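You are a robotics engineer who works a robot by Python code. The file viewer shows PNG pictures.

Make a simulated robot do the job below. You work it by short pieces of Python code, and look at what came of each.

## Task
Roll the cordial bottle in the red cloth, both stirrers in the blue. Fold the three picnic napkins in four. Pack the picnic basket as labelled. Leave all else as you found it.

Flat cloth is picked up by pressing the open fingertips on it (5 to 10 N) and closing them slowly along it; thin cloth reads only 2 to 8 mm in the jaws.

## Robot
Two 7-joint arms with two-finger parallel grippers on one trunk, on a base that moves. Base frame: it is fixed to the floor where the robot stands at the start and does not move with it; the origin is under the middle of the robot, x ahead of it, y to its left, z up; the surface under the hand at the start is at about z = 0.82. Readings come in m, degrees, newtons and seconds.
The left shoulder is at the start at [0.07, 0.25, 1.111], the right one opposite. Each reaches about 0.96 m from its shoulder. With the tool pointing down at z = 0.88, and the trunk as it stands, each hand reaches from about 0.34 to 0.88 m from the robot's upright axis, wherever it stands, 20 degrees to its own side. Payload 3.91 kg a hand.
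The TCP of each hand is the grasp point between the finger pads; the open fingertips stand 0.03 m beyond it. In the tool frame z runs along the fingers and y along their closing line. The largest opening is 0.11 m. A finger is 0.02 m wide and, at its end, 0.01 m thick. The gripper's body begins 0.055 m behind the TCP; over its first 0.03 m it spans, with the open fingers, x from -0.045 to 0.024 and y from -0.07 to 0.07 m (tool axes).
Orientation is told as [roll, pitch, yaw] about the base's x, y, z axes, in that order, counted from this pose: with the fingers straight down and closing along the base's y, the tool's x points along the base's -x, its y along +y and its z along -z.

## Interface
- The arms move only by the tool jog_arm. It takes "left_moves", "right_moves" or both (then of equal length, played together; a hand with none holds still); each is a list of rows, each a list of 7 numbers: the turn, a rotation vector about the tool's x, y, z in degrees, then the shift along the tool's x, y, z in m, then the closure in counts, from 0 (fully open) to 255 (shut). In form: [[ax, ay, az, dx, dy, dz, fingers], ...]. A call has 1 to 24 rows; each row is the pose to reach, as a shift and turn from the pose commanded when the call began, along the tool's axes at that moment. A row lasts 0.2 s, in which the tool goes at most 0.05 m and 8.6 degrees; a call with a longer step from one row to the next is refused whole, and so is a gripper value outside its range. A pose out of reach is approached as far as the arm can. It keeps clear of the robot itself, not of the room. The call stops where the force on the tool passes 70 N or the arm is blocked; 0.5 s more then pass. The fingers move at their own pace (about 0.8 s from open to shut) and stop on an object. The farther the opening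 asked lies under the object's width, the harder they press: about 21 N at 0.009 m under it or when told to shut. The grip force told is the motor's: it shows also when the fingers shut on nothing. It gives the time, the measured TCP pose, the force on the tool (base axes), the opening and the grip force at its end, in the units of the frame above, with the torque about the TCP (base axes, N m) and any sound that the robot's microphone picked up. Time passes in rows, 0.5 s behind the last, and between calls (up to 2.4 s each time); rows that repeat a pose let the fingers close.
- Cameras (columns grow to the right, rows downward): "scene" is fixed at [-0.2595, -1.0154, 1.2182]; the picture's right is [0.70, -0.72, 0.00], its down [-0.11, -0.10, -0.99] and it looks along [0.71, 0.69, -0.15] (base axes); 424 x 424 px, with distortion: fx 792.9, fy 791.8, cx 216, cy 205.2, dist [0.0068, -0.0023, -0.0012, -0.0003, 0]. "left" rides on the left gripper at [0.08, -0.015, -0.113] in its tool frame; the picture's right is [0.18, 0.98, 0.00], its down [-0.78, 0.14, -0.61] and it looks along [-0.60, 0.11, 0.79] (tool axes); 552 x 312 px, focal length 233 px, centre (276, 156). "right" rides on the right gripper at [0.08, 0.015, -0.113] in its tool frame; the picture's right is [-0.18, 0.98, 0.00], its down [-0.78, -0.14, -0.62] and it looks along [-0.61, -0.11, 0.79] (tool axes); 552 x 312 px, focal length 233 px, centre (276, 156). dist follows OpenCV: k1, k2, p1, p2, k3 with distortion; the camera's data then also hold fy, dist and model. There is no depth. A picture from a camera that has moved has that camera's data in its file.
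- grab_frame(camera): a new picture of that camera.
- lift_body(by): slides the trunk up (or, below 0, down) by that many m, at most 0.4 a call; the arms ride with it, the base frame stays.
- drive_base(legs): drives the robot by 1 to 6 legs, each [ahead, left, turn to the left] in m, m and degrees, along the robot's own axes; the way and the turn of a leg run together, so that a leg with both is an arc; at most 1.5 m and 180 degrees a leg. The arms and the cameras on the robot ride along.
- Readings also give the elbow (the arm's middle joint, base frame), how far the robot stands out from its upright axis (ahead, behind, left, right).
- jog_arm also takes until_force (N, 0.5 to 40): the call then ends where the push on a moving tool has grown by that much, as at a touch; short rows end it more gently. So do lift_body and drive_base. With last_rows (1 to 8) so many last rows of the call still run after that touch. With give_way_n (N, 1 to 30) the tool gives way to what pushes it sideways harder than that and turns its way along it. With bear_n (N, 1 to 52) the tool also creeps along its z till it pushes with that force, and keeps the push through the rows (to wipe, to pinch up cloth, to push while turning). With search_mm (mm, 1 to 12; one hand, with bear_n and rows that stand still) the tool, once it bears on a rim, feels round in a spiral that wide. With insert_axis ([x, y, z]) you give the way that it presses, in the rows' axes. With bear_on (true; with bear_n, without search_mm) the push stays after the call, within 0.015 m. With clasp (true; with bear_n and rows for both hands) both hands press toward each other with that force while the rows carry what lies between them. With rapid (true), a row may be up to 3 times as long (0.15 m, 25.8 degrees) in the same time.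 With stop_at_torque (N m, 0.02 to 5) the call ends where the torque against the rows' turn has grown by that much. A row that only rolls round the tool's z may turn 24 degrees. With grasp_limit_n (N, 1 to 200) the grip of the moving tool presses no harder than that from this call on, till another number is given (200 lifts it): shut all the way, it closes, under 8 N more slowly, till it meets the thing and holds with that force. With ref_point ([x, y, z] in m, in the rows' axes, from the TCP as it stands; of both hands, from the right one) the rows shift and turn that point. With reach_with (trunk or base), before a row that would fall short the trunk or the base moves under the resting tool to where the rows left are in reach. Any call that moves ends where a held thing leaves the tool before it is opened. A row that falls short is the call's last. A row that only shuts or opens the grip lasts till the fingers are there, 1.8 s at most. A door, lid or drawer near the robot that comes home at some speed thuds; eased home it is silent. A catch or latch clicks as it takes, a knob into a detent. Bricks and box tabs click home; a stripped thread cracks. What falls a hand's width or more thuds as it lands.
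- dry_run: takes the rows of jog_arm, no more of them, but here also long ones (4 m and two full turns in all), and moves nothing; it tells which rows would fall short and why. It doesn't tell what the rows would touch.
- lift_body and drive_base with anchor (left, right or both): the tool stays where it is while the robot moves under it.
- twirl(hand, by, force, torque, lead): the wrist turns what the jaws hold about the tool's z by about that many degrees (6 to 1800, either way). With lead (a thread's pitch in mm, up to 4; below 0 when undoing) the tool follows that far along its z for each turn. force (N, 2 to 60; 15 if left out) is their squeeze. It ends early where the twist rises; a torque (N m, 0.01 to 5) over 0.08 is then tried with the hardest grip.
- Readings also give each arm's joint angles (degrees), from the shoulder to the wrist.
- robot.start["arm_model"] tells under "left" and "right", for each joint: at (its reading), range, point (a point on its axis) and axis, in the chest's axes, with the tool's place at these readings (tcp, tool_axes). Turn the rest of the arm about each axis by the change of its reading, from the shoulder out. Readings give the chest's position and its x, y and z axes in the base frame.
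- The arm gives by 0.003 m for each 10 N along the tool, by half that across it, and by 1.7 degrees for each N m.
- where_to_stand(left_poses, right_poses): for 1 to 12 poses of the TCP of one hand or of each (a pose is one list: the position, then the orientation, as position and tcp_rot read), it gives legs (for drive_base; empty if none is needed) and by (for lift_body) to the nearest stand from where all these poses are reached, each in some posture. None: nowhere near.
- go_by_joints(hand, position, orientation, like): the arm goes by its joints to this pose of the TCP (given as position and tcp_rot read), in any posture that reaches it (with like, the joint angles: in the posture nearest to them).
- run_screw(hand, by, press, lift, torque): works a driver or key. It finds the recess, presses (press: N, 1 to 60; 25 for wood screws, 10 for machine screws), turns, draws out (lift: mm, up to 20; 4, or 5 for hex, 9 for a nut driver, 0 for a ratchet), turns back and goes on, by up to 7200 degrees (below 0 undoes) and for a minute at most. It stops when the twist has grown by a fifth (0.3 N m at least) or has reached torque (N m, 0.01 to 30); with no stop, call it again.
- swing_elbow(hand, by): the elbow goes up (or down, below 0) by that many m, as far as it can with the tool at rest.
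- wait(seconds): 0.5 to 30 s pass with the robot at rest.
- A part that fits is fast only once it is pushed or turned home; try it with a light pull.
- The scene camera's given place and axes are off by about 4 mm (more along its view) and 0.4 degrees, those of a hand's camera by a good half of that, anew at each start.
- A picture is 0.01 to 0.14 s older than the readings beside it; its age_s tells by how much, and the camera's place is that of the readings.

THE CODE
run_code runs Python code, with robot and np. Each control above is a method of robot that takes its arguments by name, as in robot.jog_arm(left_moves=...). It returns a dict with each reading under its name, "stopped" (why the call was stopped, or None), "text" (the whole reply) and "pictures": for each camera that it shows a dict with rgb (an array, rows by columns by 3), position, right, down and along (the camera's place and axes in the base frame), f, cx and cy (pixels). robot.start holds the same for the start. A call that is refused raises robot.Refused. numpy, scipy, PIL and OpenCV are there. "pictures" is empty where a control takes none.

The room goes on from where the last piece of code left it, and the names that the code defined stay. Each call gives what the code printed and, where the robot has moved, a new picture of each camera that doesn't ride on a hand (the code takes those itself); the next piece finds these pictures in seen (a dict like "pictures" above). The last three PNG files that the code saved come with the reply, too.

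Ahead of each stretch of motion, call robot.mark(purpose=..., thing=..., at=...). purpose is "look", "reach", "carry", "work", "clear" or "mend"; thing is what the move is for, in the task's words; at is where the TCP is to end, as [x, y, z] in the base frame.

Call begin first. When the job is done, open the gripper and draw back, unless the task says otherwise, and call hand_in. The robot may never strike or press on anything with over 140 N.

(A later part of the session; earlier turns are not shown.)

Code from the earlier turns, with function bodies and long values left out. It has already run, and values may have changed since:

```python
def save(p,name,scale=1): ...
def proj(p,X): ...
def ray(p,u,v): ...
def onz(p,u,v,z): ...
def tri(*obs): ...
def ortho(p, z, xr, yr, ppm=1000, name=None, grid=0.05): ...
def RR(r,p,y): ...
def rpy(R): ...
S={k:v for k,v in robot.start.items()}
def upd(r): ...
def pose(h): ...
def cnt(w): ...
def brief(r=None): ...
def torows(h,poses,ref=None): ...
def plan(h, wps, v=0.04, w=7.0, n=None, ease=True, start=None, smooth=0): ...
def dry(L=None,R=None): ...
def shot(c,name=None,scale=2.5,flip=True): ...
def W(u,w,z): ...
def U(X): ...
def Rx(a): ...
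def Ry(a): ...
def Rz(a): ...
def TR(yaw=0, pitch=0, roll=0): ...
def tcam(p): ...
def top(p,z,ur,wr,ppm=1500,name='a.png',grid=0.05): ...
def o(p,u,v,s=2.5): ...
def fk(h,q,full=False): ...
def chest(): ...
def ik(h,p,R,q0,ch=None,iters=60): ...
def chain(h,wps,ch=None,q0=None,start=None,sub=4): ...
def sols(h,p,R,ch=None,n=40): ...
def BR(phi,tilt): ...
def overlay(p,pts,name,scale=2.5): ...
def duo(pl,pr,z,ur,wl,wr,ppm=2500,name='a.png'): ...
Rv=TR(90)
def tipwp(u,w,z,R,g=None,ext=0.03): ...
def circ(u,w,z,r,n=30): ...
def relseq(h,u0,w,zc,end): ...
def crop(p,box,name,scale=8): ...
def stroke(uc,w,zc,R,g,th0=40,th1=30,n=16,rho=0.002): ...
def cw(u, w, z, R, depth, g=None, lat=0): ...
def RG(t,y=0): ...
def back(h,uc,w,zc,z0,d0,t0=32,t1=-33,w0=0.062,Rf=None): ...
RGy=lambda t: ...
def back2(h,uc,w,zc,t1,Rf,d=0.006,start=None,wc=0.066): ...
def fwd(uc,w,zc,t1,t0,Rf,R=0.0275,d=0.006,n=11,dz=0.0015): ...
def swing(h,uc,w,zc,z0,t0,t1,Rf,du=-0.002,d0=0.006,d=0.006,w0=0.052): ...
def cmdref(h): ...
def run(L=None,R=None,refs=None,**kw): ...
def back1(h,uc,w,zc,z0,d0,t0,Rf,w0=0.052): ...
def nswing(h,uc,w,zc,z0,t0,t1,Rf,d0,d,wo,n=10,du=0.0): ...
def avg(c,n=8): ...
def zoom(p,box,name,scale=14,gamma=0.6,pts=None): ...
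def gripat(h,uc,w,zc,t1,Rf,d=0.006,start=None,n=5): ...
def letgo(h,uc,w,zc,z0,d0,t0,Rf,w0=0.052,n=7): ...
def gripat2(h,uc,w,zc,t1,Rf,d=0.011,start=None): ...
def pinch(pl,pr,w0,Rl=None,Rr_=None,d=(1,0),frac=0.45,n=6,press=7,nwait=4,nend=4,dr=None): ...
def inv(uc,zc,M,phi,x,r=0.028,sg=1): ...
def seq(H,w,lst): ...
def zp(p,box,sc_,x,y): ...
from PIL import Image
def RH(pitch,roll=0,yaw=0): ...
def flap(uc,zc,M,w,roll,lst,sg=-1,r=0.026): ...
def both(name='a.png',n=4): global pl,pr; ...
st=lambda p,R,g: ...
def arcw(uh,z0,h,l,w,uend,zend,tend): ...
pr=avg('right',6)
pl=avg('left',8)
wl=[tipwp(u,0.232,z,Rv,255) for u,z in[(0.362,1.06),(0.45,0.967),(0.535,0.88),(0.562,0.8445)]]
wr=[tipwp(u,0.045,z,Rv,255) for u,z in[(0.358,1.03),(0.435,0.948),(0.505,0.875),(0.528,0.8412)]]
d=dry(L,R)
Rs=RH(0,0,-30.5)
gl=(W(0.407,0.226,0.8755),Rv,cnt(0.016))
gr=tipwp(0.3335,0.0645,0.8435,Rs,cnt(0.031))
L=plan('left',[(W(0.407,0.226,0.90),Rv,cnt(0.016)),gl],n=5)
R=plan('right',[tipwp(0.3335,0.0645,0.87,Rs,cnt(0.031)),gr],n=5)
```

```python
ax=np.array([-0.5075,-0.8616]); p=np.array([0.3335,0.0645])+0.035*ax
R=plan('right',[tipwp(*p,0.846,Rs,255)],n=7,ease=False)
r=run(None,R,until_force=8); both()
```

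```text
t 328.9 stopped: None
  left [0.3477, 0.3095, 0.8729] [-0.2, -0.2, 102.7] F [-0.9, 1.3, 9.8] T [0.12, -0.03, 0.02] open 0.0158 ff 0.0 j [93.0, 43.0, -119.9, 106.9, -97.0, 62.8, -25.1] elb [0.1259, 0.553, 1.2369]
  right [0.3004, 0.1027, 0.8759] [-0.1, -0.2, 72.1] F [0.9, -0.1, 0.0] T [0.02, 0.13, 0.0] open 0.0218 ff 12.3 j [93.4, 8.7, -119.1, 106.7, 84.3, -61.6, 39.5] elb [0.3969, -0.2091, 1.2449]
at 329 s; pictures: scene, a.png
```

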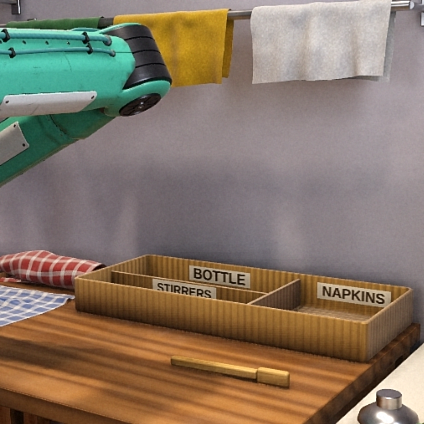

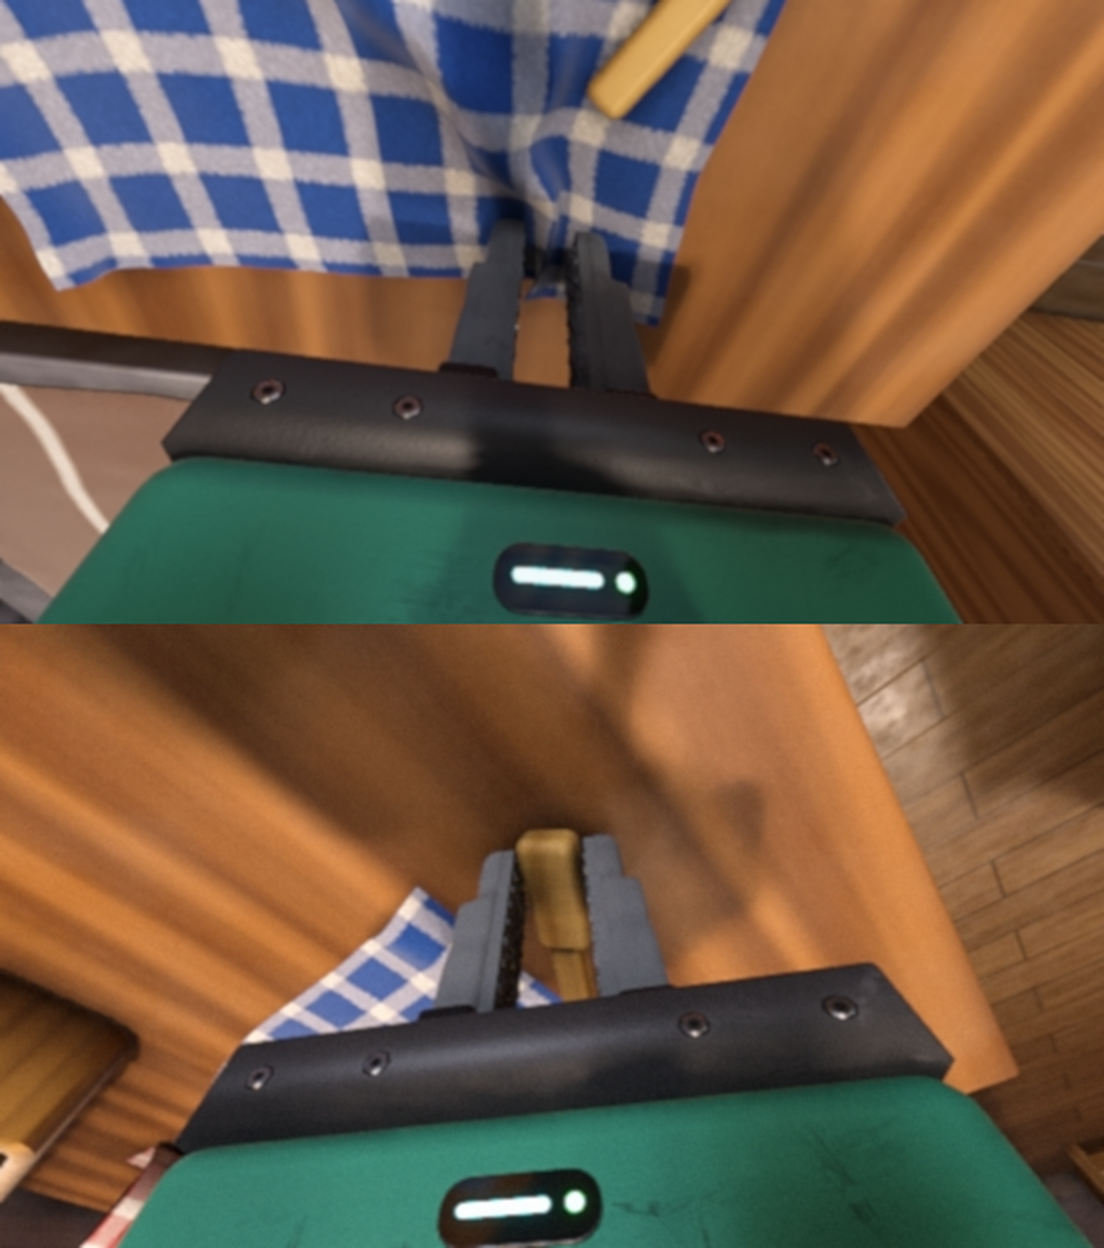

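```python
robot.mark(purpose='mend',thing='stirrer back onto the blue cloth',at=list(W(0.452,0.056,0.88)))
R=plan('right',[tipwp(*p,0.875,Rs,255)],n=3)
r=run(None,R,quiet=True)
L=[(W(0.407-0.009*k,0.226,0.8735),Rv,cnt(0.016+0.019*k)) for k in (0.25,0.5,0.75,1,1,1)]
r=run(L,None,bear_n=4,quiet=True)
L=plan('left',[tipwp(0.398,0.226,0.865,Rv,cnt(0.035)),tipwp(0.385,0.27,0.93,Rv,cnt(0.034))],n=6)
R=plan('right',[tipwp(0.452,0.056,0.875,RH(0,0,-1),255)],n=6)
r=run(L,R); both(n=6)
duo(pl,pr,0.841,(0.31,0.62),(0.13,0.30),(-0.01,0.20),2800,'c.png'); zoom(pr,(235,80,315,200),'b.png',9,0.6)
```

```text
t 333.1 stopped: None
  left [0.316, 0.3488, 0.9608] [0.3, -0.1, 102.7] F [0.1, -0.4, 0.3] T [0.06, 0.0, 0.0] open 0.0347 ff 0.0 j [103.2, 53.3, -118.1, 115.4, -90.3, 71.2, -30.0] elb [0.061, 0.5891, 1.2741]
  right [0.4283, 0.1542, 0.9047] [-0.2, 0.1, 101.9] F [0.5, -0.1, 0.5] T [0.03, 0.07, 0.0] open 0.0218 ff 12.5 j [93.6, 5.7, -114.4, 83.3, 96.3, -66.5, -13.4] elb [0.3929, -0.188, 1.2429]
at 333 s; pictures: scene, a.png, c.png, b.png
```

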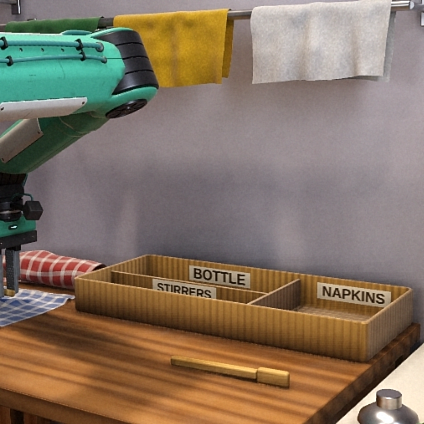

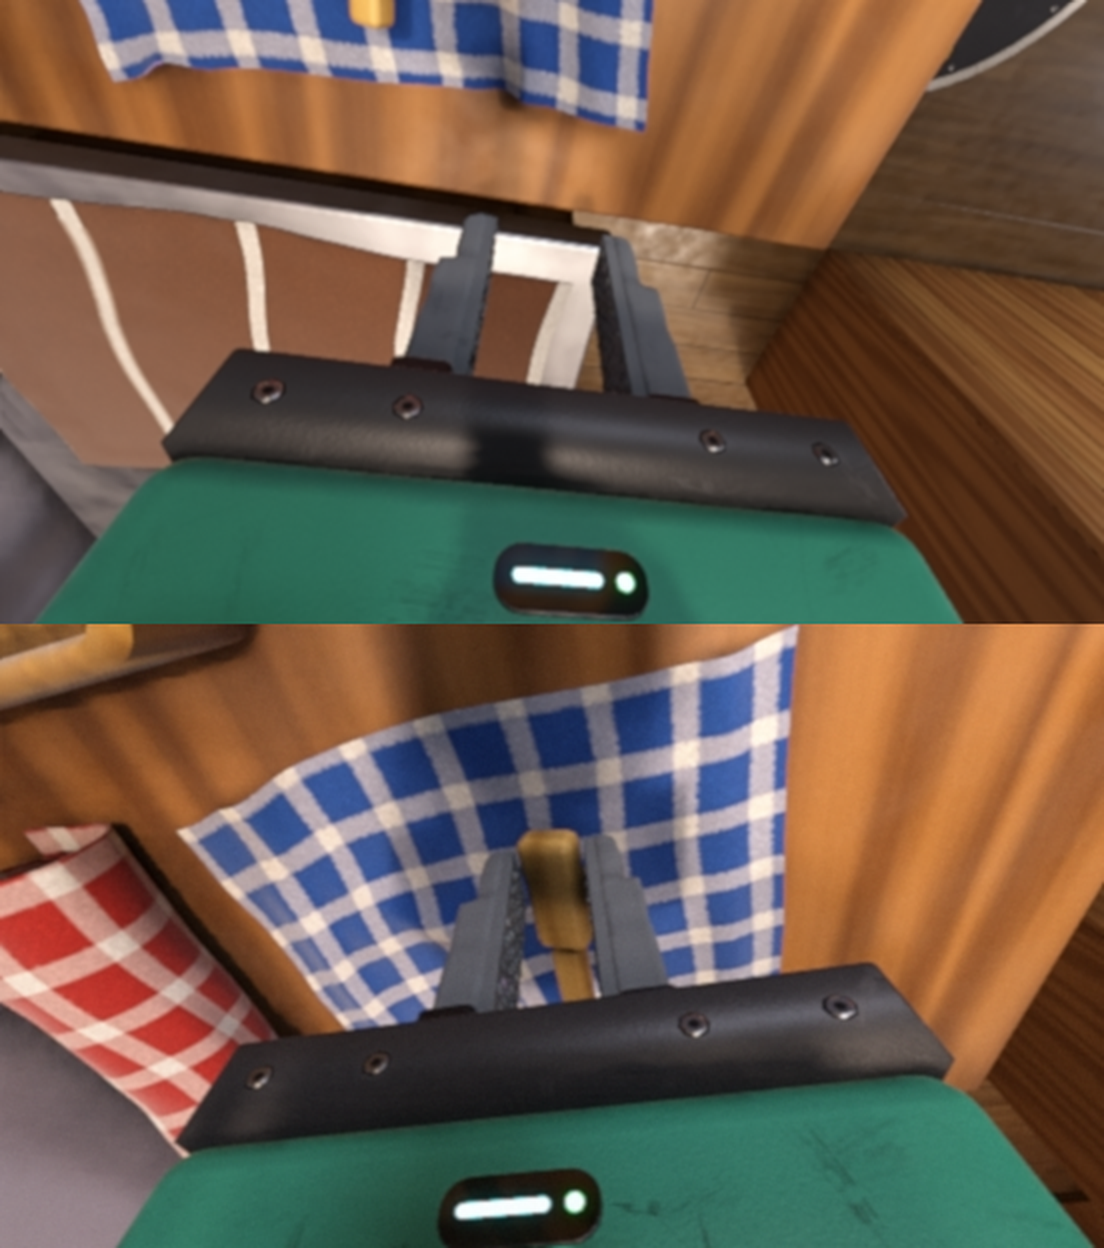

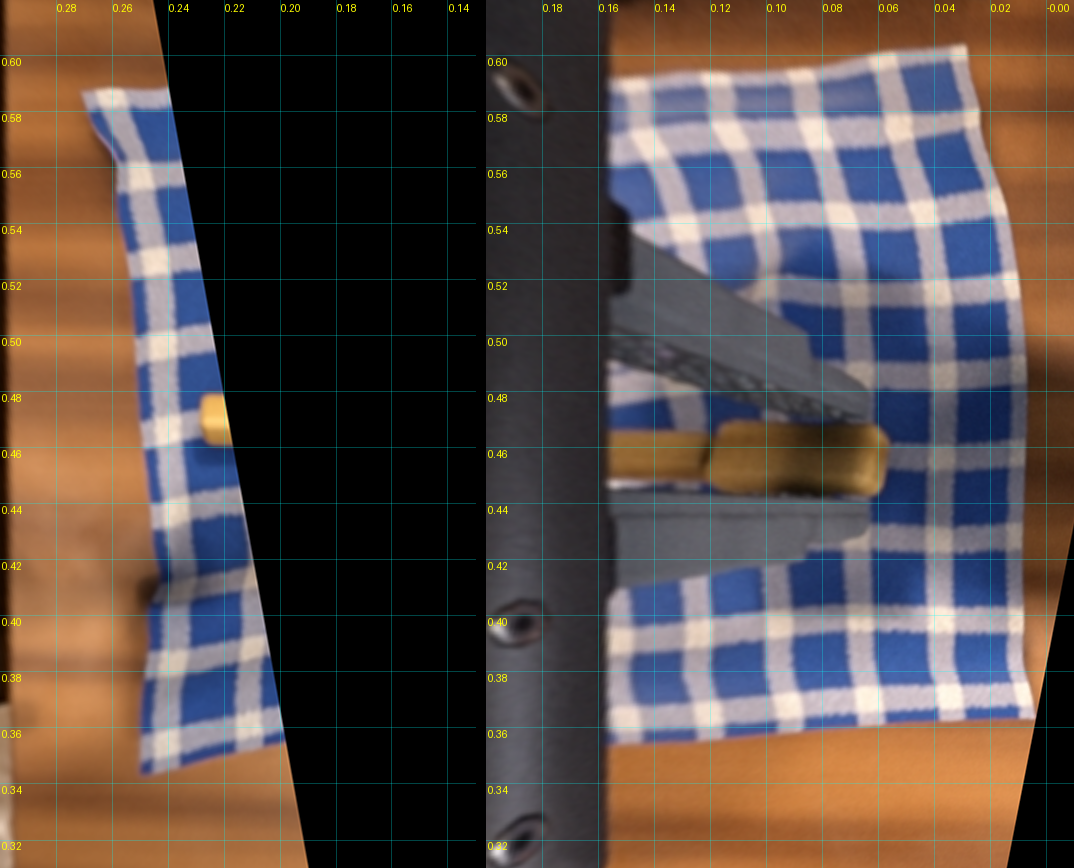

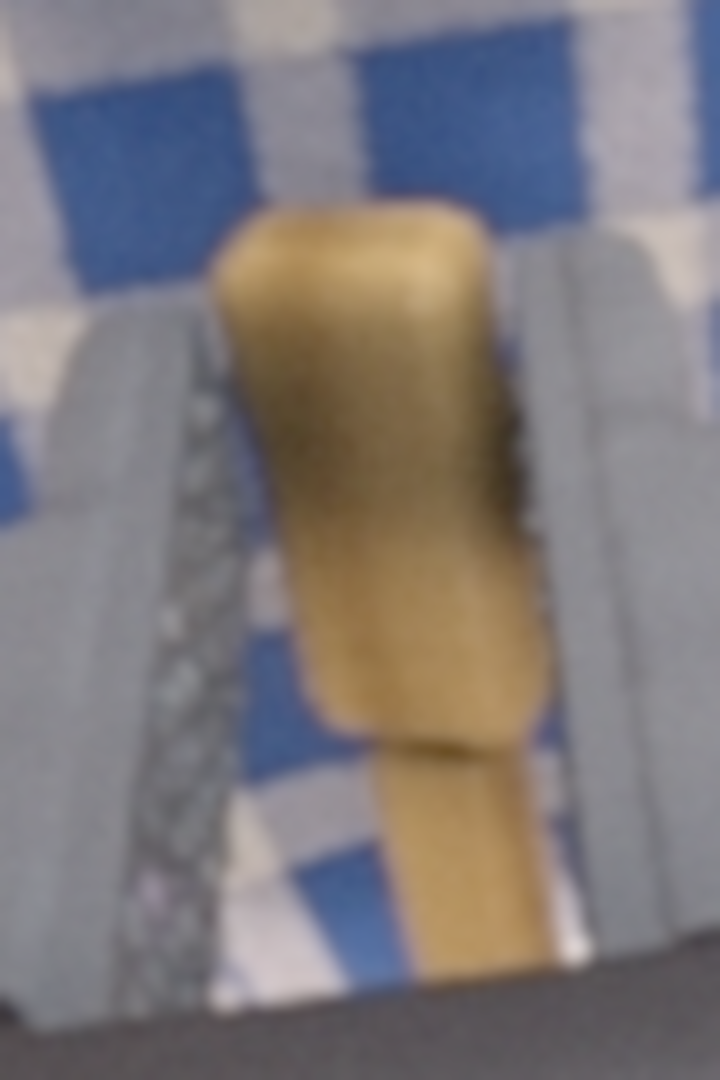

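```python
R4=RH(0,0,3.5)
g=tipwp(0.464,0.056,0.8448,R4,255)
robot.mark(purpose='mend',thing='stirrer back onto the blue cloth',at=list(g[0]))
R=plan('right',[tipwp(0.464,0.056,0.856,R4,255),g],n=4)+[(g[0],R4,cnt(0.032))]
r=run(None,R,grasp_limit_n=200)
robot.mark(purpose='mend',thing='second stirrer',at=list(W(0.40,-0.497,0.91)))
R=plan('right',[tipwp(0.464,0.052,0.875,R4,cnt(0.032)),tipwp(0.455,0.02,0.905,R4,cnt(0.032))],n=3,ease=False)
r=run(None,R,quiet=True); prC=avg('right',4)
R=plan('right',[tipwp(0.41,-0.44,0.905,RH(0,0,1),cnt(0.03)),tipwp(0.40,-0.497,0.875,RH(0,0,1),cnt(0.03))],v=0.045)
r=run(None,R); pr=avg('right',6)
top(prC,0.847,(0.34,0.62),(-0.02,0.2),3500,'a.png',0.02); zoom(pr,(200,60,360,200),'b.png',7,0.7)
```

```text
t 334.4 stopped: None
  left [0.3158, 0.3484, 0.9605] [0.3, -0.2, 102.6] F [0.2, -0.1, 0.1] T [0.02, 0.03, 0.0] open 0.0347 ff 0.0 j [103.1, 53.2, -118.1, 115.3, -90.4, 71.1, -30.0] elb [0.0609, 0.589, 1.275]
  right [0.4405, 0.1575, 0.8744] [0.4, 0.1, 106.1] F [0.8, -0.4, 0.1] T [0.06, 0.12, 0.0] open 0.0317 ff 0.0 j [89.9, 4.6, -114.7, 78.4, 95.4, -65.9, -20.5] elb [0.392, -0.1799, 1.217]
t 339.2 stopped: None
  left [0.3167, 0.3464, 0.9608] [0.3, -0.3, 102.6] F [-0.4, 0.1, 0.3] T [-0.02, -0.06, 0.0] open 0.0347 ff 0.1 j [102.9, 53.1, -118.1, 115.1, -90.4, 71.0, -30.1] elb [0.0619, 0.5879, 1.2751]
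  right [0.5023, -0.3966, 0.9043] [0.0, 0.0, 104.1] F [0.9, -0.4, 0.3] T [0.06, 0.13, 0.0] open 0.0317 ff 0.1 j [99.0, 72.3, -121.0, 98.2, 89.4, -67.4, -65.9] elb [0.2169, -0.5923, 1.2381]
at 339 s; pictures: scene, a.png, b.png
```

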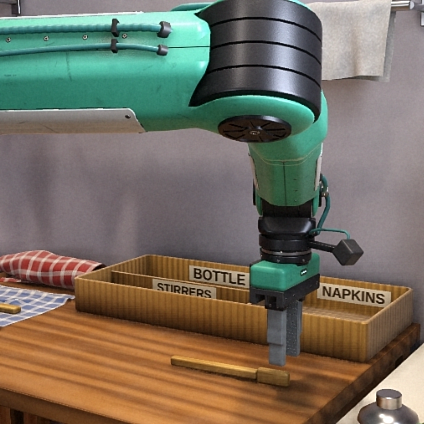

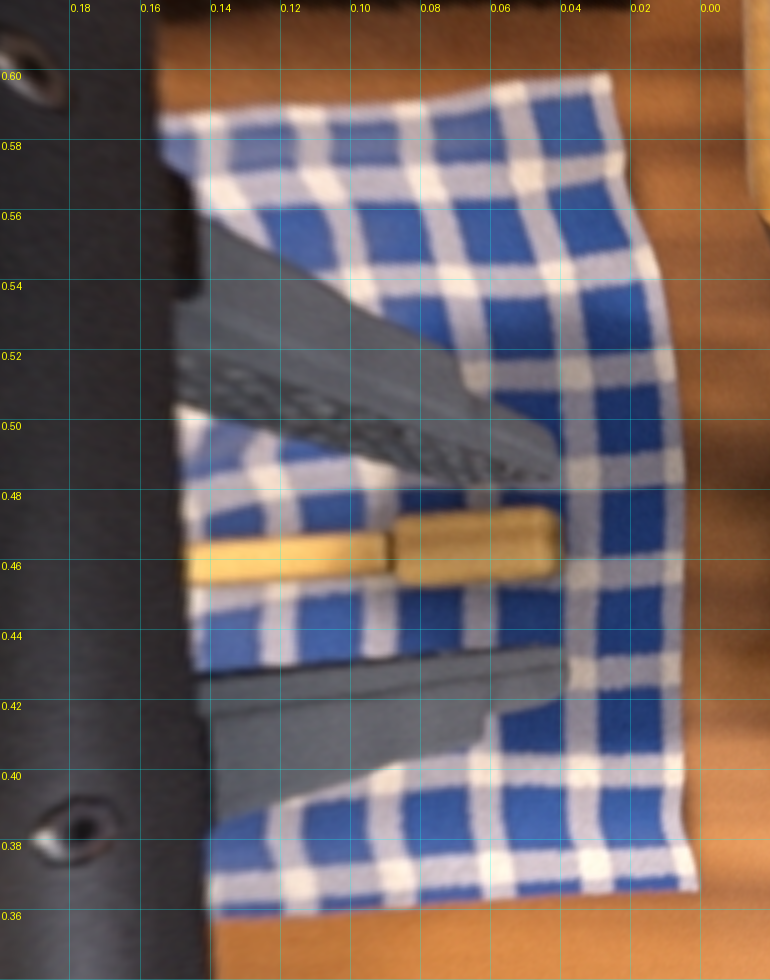

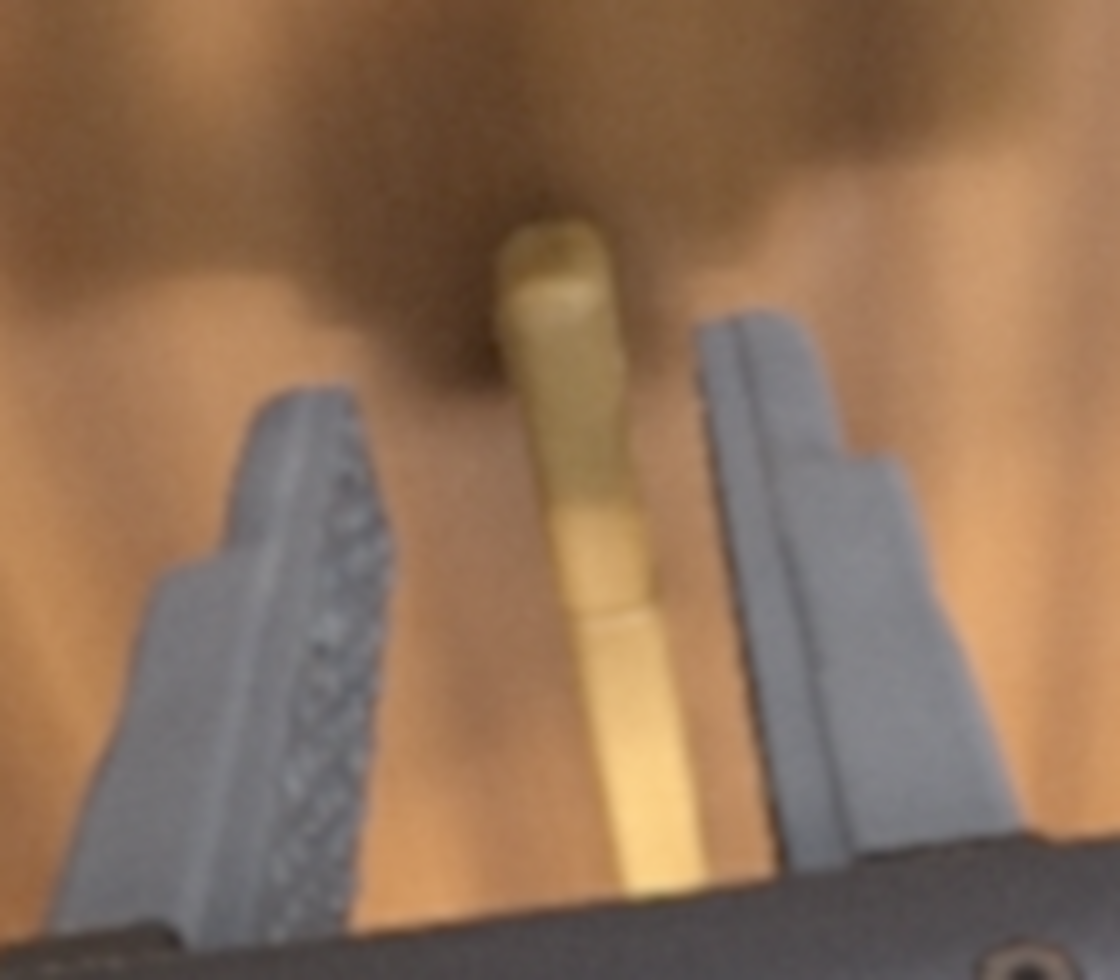

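```python
R1=RH(0,0,1)
g=tipwp(0.40,-0.497,0.8525,R1,cnt(0.03))
R=plan('right',[g],n=3)+[(g[0],R1,255)]
r=run(None,R,quiet=True); print(S['right_opening'],S['right_contact_force'])
R52=RH(0,0,5.2)
robot.mark(purpose='mend',thing='second stirrer back onto the blue cloth',at=list(W(0.482,0.056,0.884)))
R=plan('right',[tipwp(0.402,-0.49,0.875,R1,255),tipwp(0.42,-0.40,0.895,RH(0,0,2),255),tipwp(0.475,0.02,0.895,R52,255),tipwp(0.482,0.056,0.868,R52,255)],v=0.04,smooth=1)
r=run(None,R); both(n=4)
duo(pl,pr,0.858,(0.40,0.54),(0.17,0.28),(0.0,0.16),4000,'c.png')
```

```text
0.0109 [0.9, -0.5, 0.2]
t 344.7 stopped: None
  left [0.316, 0.3477, 0.9604] [0.3, -0.2, 102.6] F [-0.1, 0.0, 0.1] T [0.0, -0.02, 0.0] open 0.0347 ff 0.0 j [103.1, 53.1, -118.1, 115.3, -90.4, 71.1, -29.9] elb [0.0619, 0.5889, 1.2751]
  right [0.4585, 0.1616, 0.8944] [0.1, 0.3, 108.1] F [0.9, -0.3, 0.1] T [0.04, 0.11, 0.0] open 0.0109 ff 20.9 j [89.6, 4.8, -111.3, 75.7, 94.9, -69.4, -25.0] elb [0.3919, -0.1813, 1.2169]
at 345 s; pictures: scene, a.png, c.png
```

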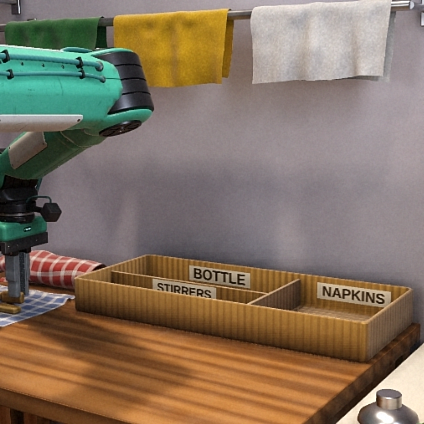

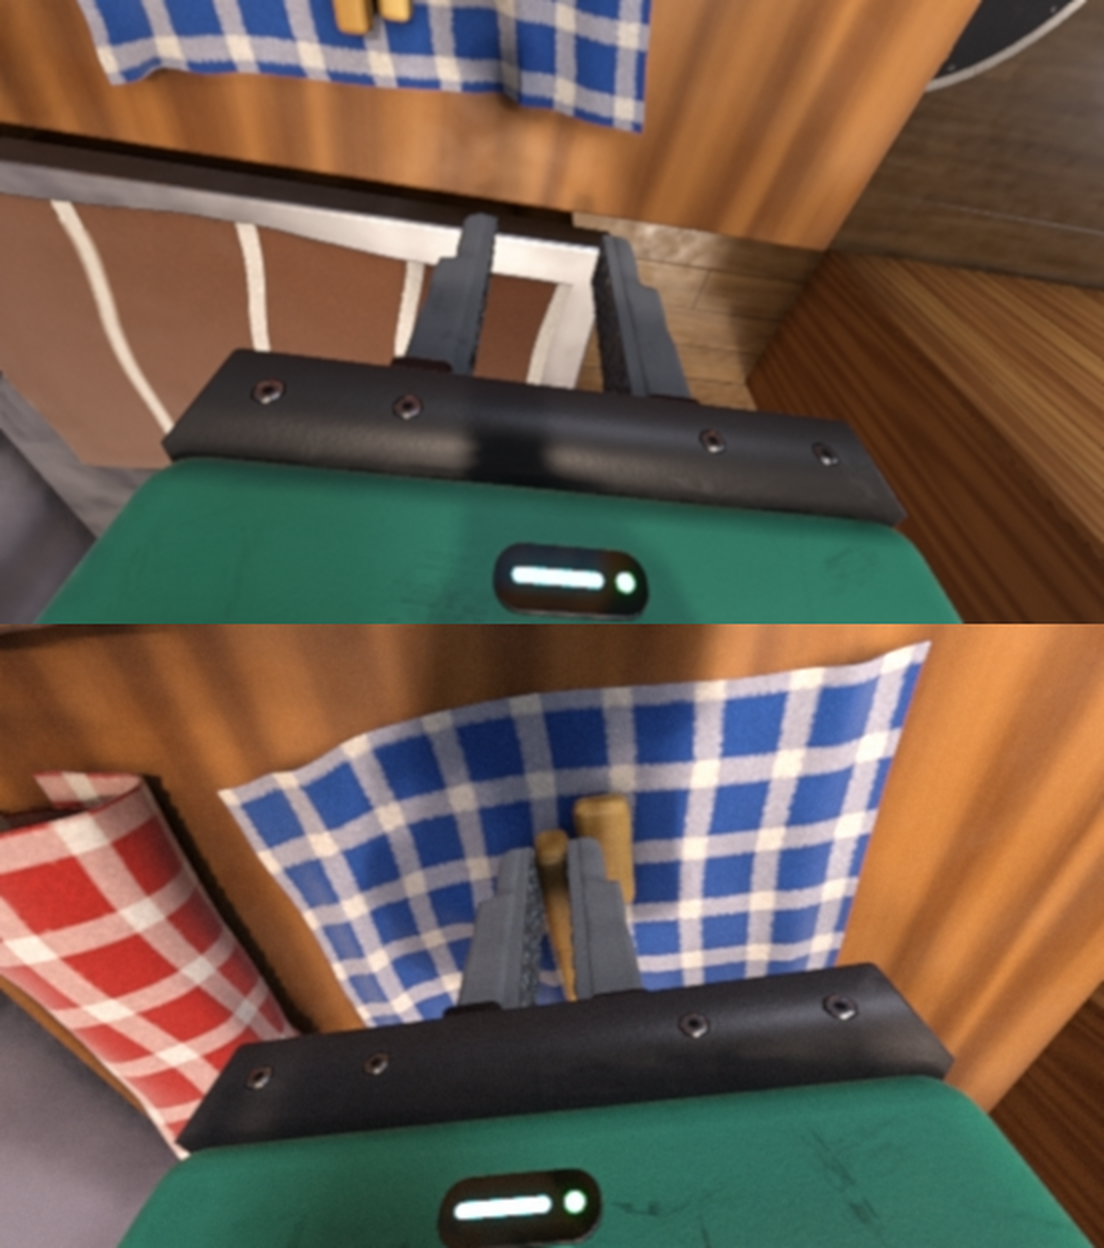

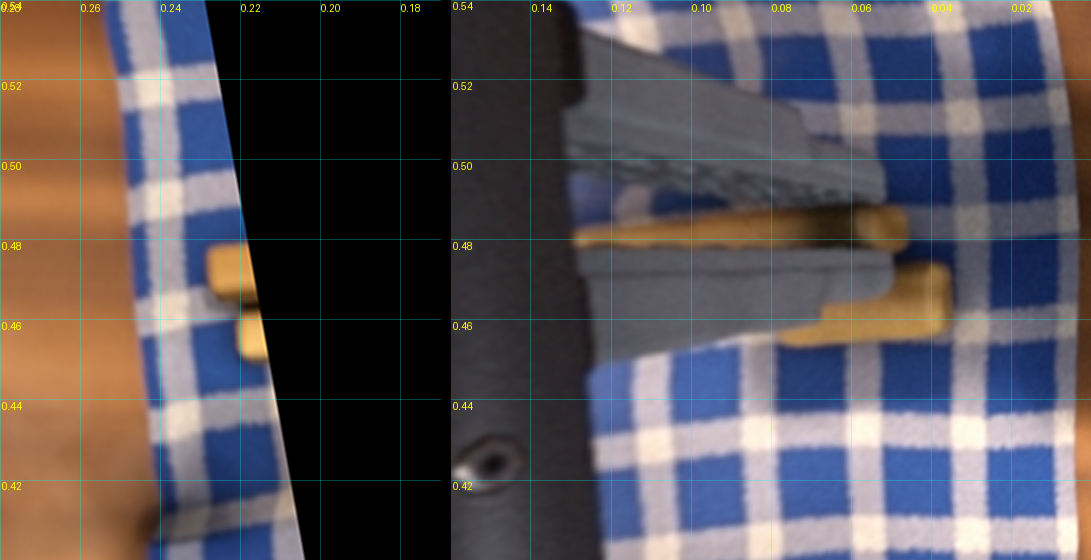

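```python
g=tipwp(0.4818,0.0525,0.854,R52,255)
R=plan('right',[g],n=3)+[(g[0],R52,cnt(0.02))]
r=run(None,R,quiet=True); print(S['right_contact_force'],U(pose('right')[0]))
R4=RH(0,0,4)
gl=(W(0.373,0.222,0.889),R4,cnt(0.034)); gr=(W(0.386,0.036,0.886),R4,cnt(0.034))
robot.mark(purpose='reach',thing='blue cloth near edge',at=list(gl[0]))
L=plan('left',[(W(0.375,0.235,0.92),R4,cnt(0.034)),gl],n=7); R=plan('right',[tipwp(0.4818,0.0525,0.875,R52,cnt(0.02)),tipwp(0.42,0.04,0.875,R4,cnt(0.034)),gr],n=7)
r=run(L,R); both(n=6)
duo(pl,pr,0.843,(0.32,0.52),(0.13,0.28),(-0.01,0.14),3600,'c.png')
```

```text
[0.8, -0.6, 0.2] [0.4824 0.0515 0.8838]
t 348.4 stopped: None
  left [0.3147, 0.2984, 0.8889] [0.1, 0.1, 106.5] F [-0.2, 0.2, 0.2] T [-0.01, -0.04, 0.0] open 0.0347 ff 0.0 j [94.9, 45.9, -119.6, 114.3, -98.1, 64.8, -17.1] elb [0.109, 0.564, 1.241]
  right [0.3687, 0.1191, 0.8864] [0.0, -0.1, 106.8] F [0.8, -0.4, 0.1] T [0.07, 0.12, 0.0] open 0.0333 ff 0.1 j [91.9, 10.2, -114.4, 96.6, 88.9, -65.7, -7.6] elb [0.3981, -0.2191, 1.2312]
at 348 s; pictures: scene, a.png, c.png
```

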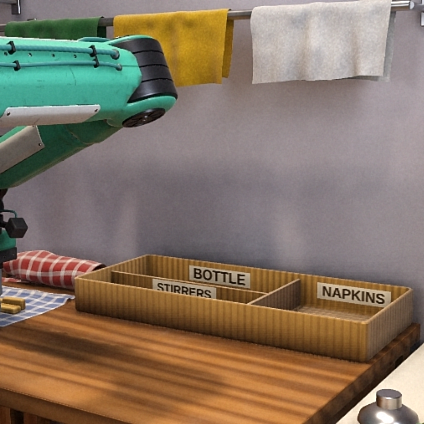

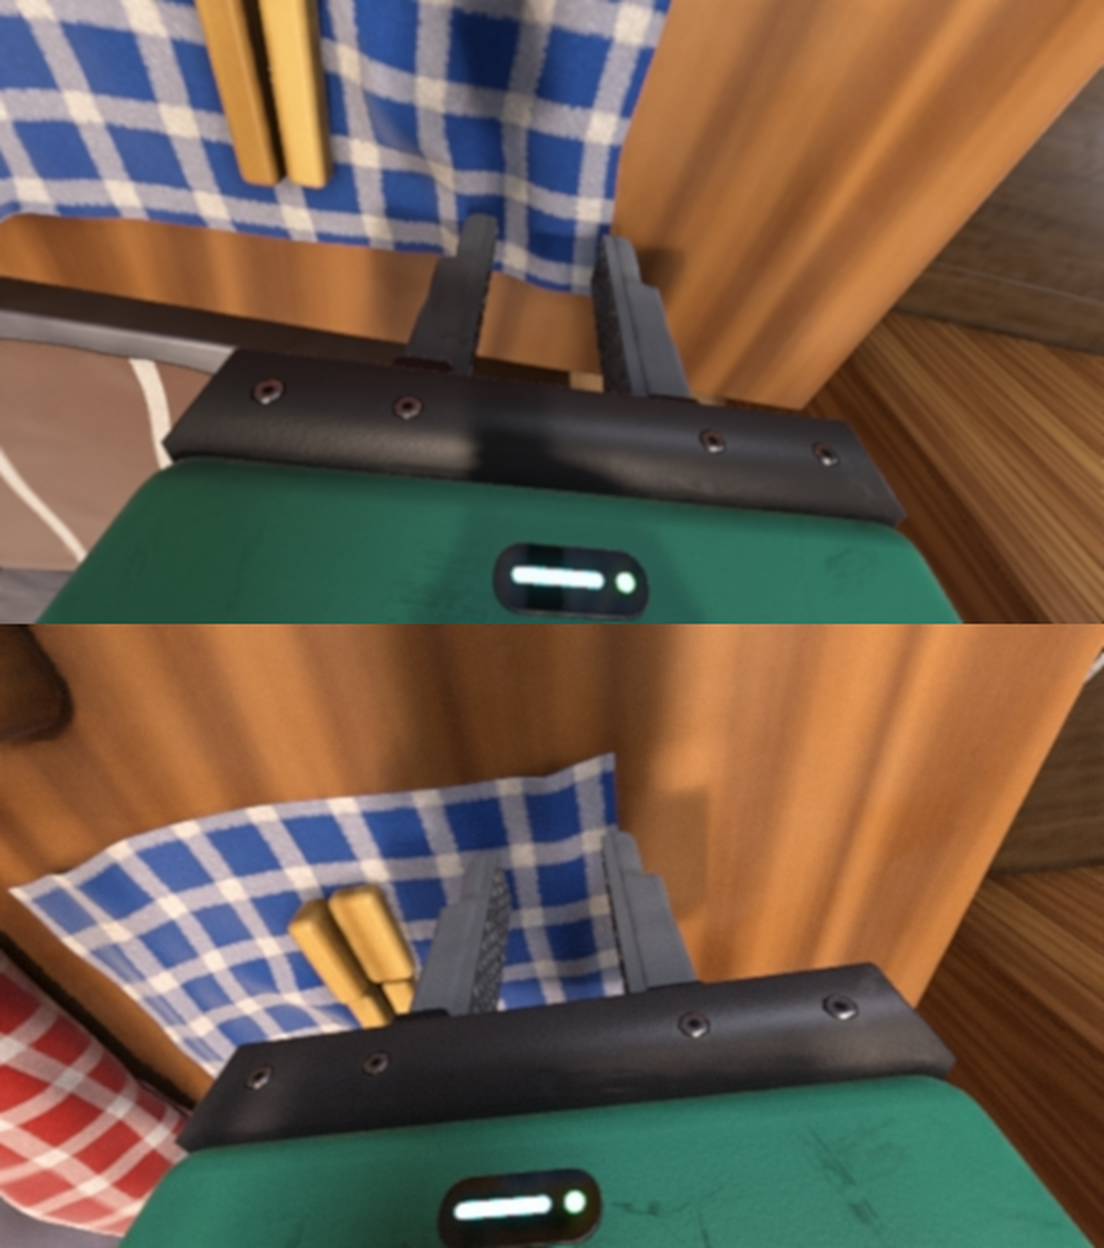

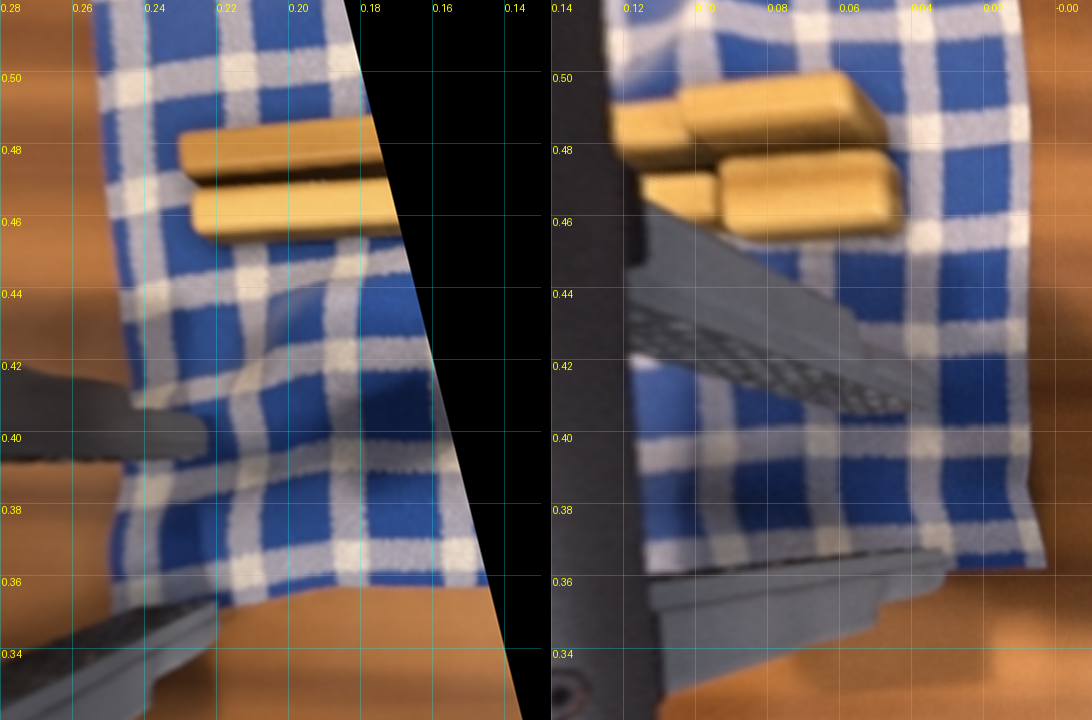

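```python
a=(0.3735,0.222); b=(0.3845,0.036)
r=run([(W(*a,0.880),R4,cnt(0.034)),(W(*a,0.8745),R4,cnt(0.034))],[(W(*b,0.877),R4,cnt(0.034)),(W(*b,0.871),R4,cnt(0.034))],quiet=True)
r=pinch((*a,0.8735),(*b,0.870),0.034,Rl=R4,Rr_=R4,d=(1,0.06),nwait=3)
if 0.001<S['left_opening']<0.007 and 0.001<S['right_opening']<0.007:
    wl=[tipwp(u,0.222+(u-0.39)*0.03,z,RH(t,0,4),255) for u,z,t in[(0.396,0.866,0),(0.418,0.895,6),(0.45,0.905,15),(0.48,0.895,25),(0.497,0.873,32),(0.501,0.856,35)]]
    wr=[tipwp(u,0.037+(u-0.40)*0.04,z,RH(t,0,4),255) for u,z,t in[(0.405,0.858,0),(0.424,0.882,6),(0.451,0.891,15),(0.475,0.884,25),(0.487,0.874,32),(0.493,0.869,35)]]
    L=plan('left',wl,n=9); R=plan('right',wr,n=9)
    d=dry(L,R)
    if 'every row' in d['text']:
        robot.mark(purpose='work',thing='blue cloth round the stirrers',at=list(wl[-1][0]))
        r=run(L,R)
both(n=6); zoom(pr,(210,45,350,160),'b.png',8,0.7)
```

```text
t 352.1 stopped: None
  left [0.3304, 0.3016, 0.8731] [-0.1, 0.0, 106.3] F [-1.7, -0.3, 6.8] T [0.05, 0.04, 0.01] open 0.0036 ff 4.1 j [92.8, 44.2, -119.2, 110.3, -98.4, 63.7, -19.0] elb [0.1188, 0.558, 1.2311]
  right [0.381, 0.1238, 0.869] [-0.1, 0.1, 106.6] F [-0.9, -1.4, 7.1] T [0.04, 0.14, -0.01] open 0.002 ff 21.3 j [89.7, 9.4, -114.7, 92.8, 88.2, -65.4, -9.8] elb [0.3971, -0.2141, 1.216]
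every row is in reach
t 355.0 stopped: None
  left [0.456, 0.336, 0.8788] [35.2, 0.0, 106.7] F [-0.2, -0.2, 0.2] T [0.07, -0.09, 0.0] open 0.002 ff 20.9 j [83.4, 22.4, -110.9, 52.9, -61.9, 97.5, -58.9] elb [0.222, 0.4461, 1.1759]
  right [0.4888, 0.153, 0.8921] [34.9, -0.3, 106.6] F [0.9, -0.4, 0.1] T [0.06, 0.07, -0.04] open 0.002 ff 20.7 j [79.5, -9.1, -104.9, 30.1, 116.5, -102.6, -54.7] elb [0.356, -0.0902, 1.149]
at 355 s; pictures: scene, a.png, b.png
```

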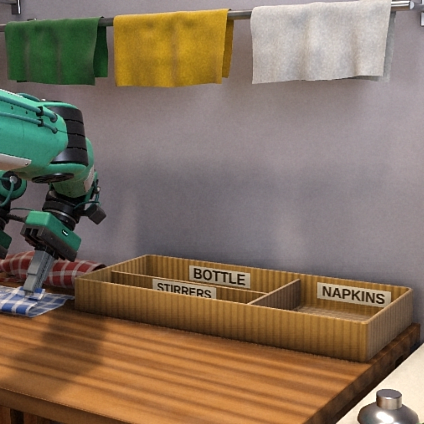

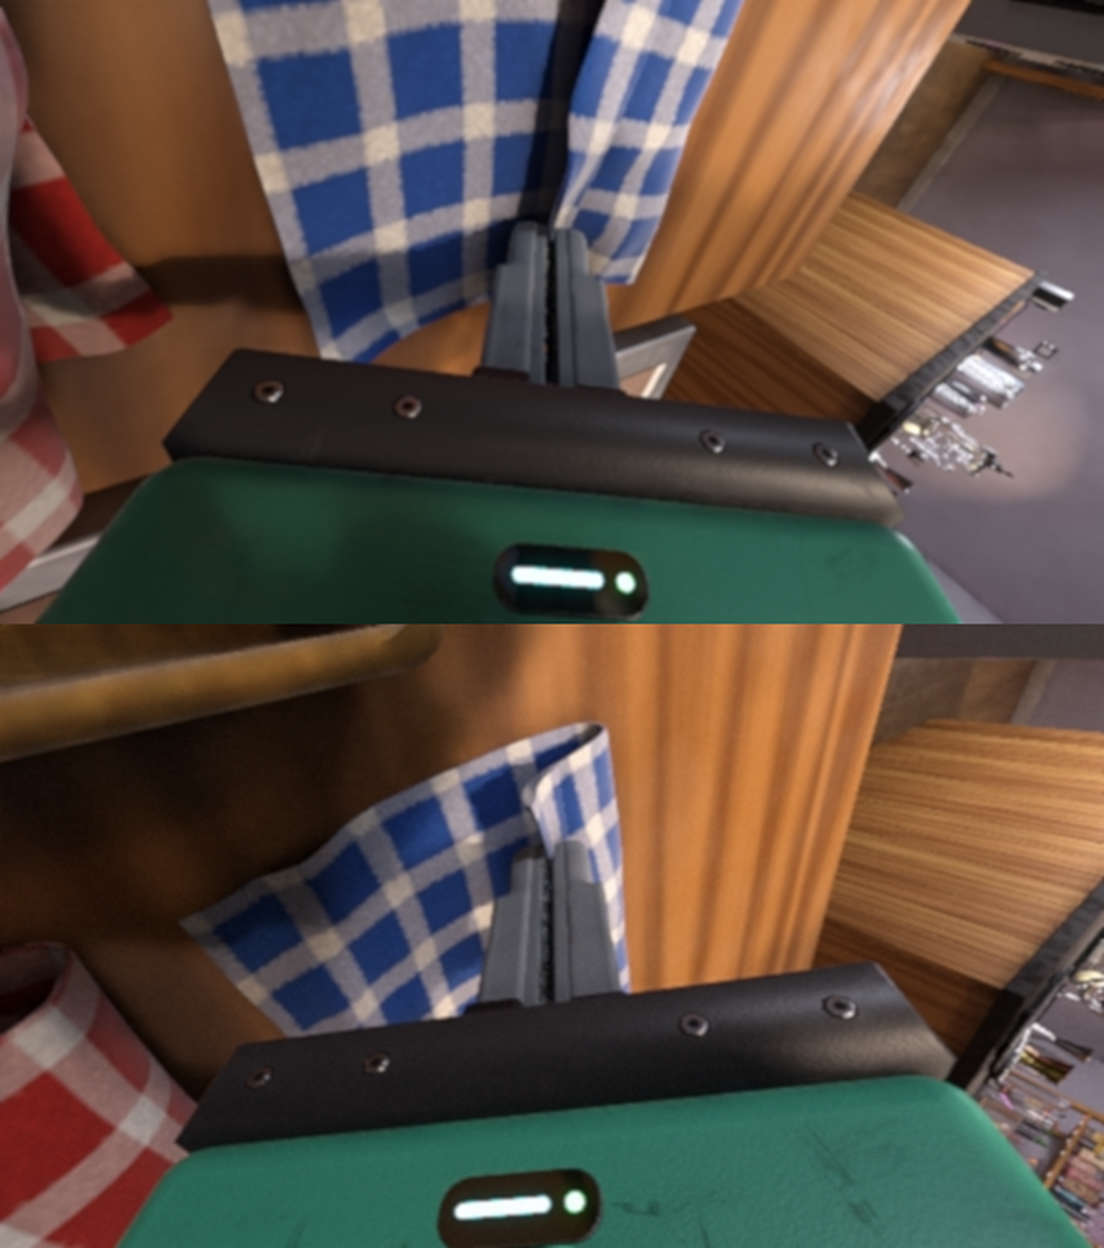

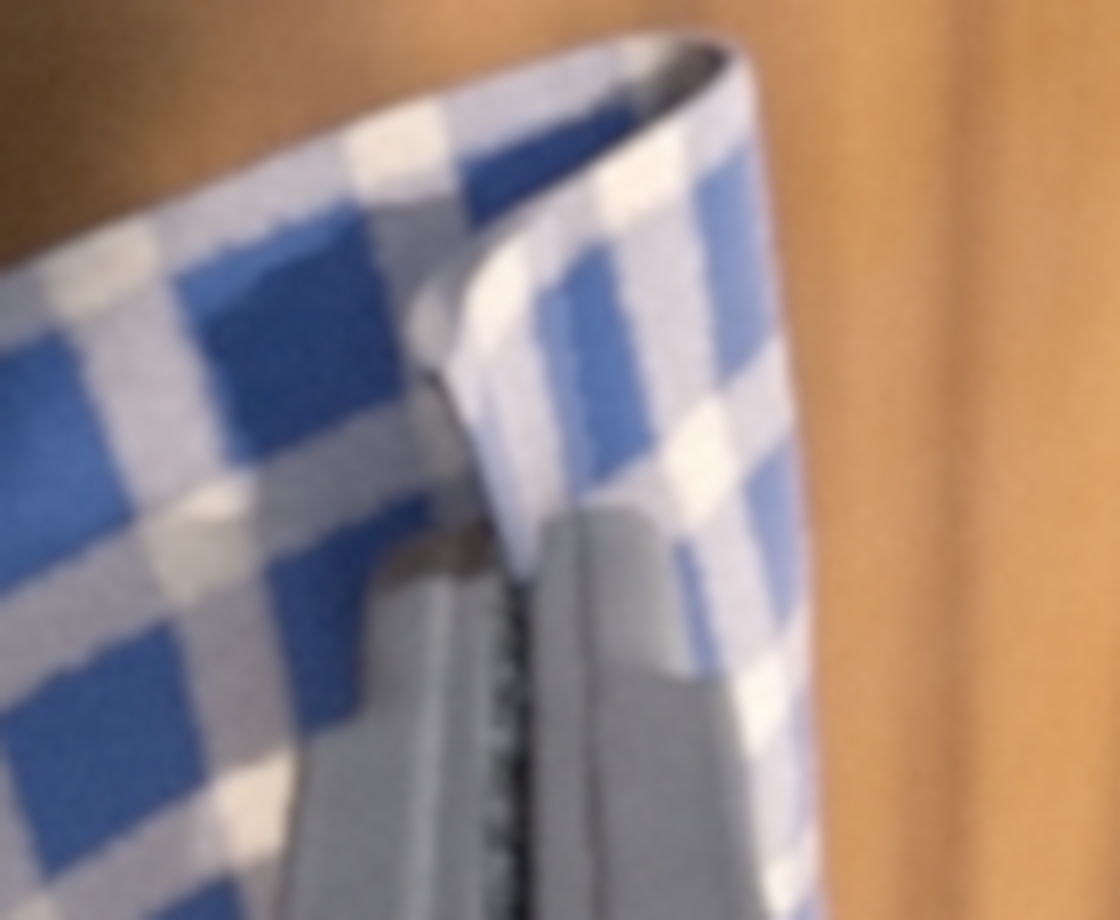

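```python
both('a.png',3)
print(U(pose('left')[0]),U(pose('right')[0]))
```

```text
[0.5187 0.2275 0.8788] [0.5105 0.0418 0.8921]
at 355 s; pictures: a.png
```

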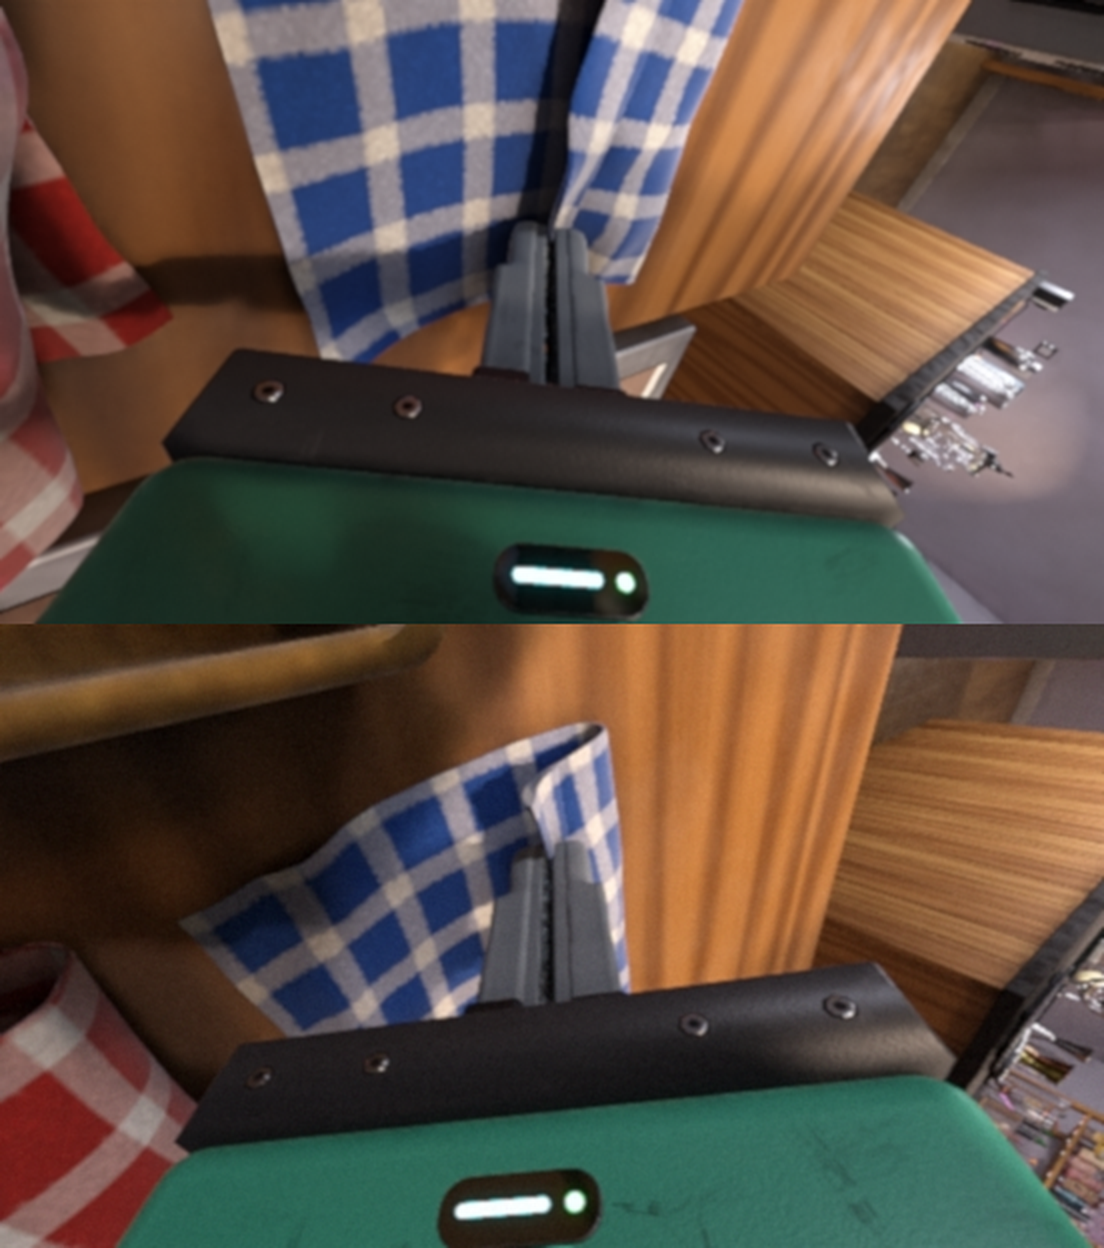

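```python
sc=avg('scene',4)
Image.fromarray(sc['rgb'].astype(np.uint8)).resize((1272,1272),Image.LANCZOS).save('a.png')
```

```text
at 355 s; pictures: a.png
```

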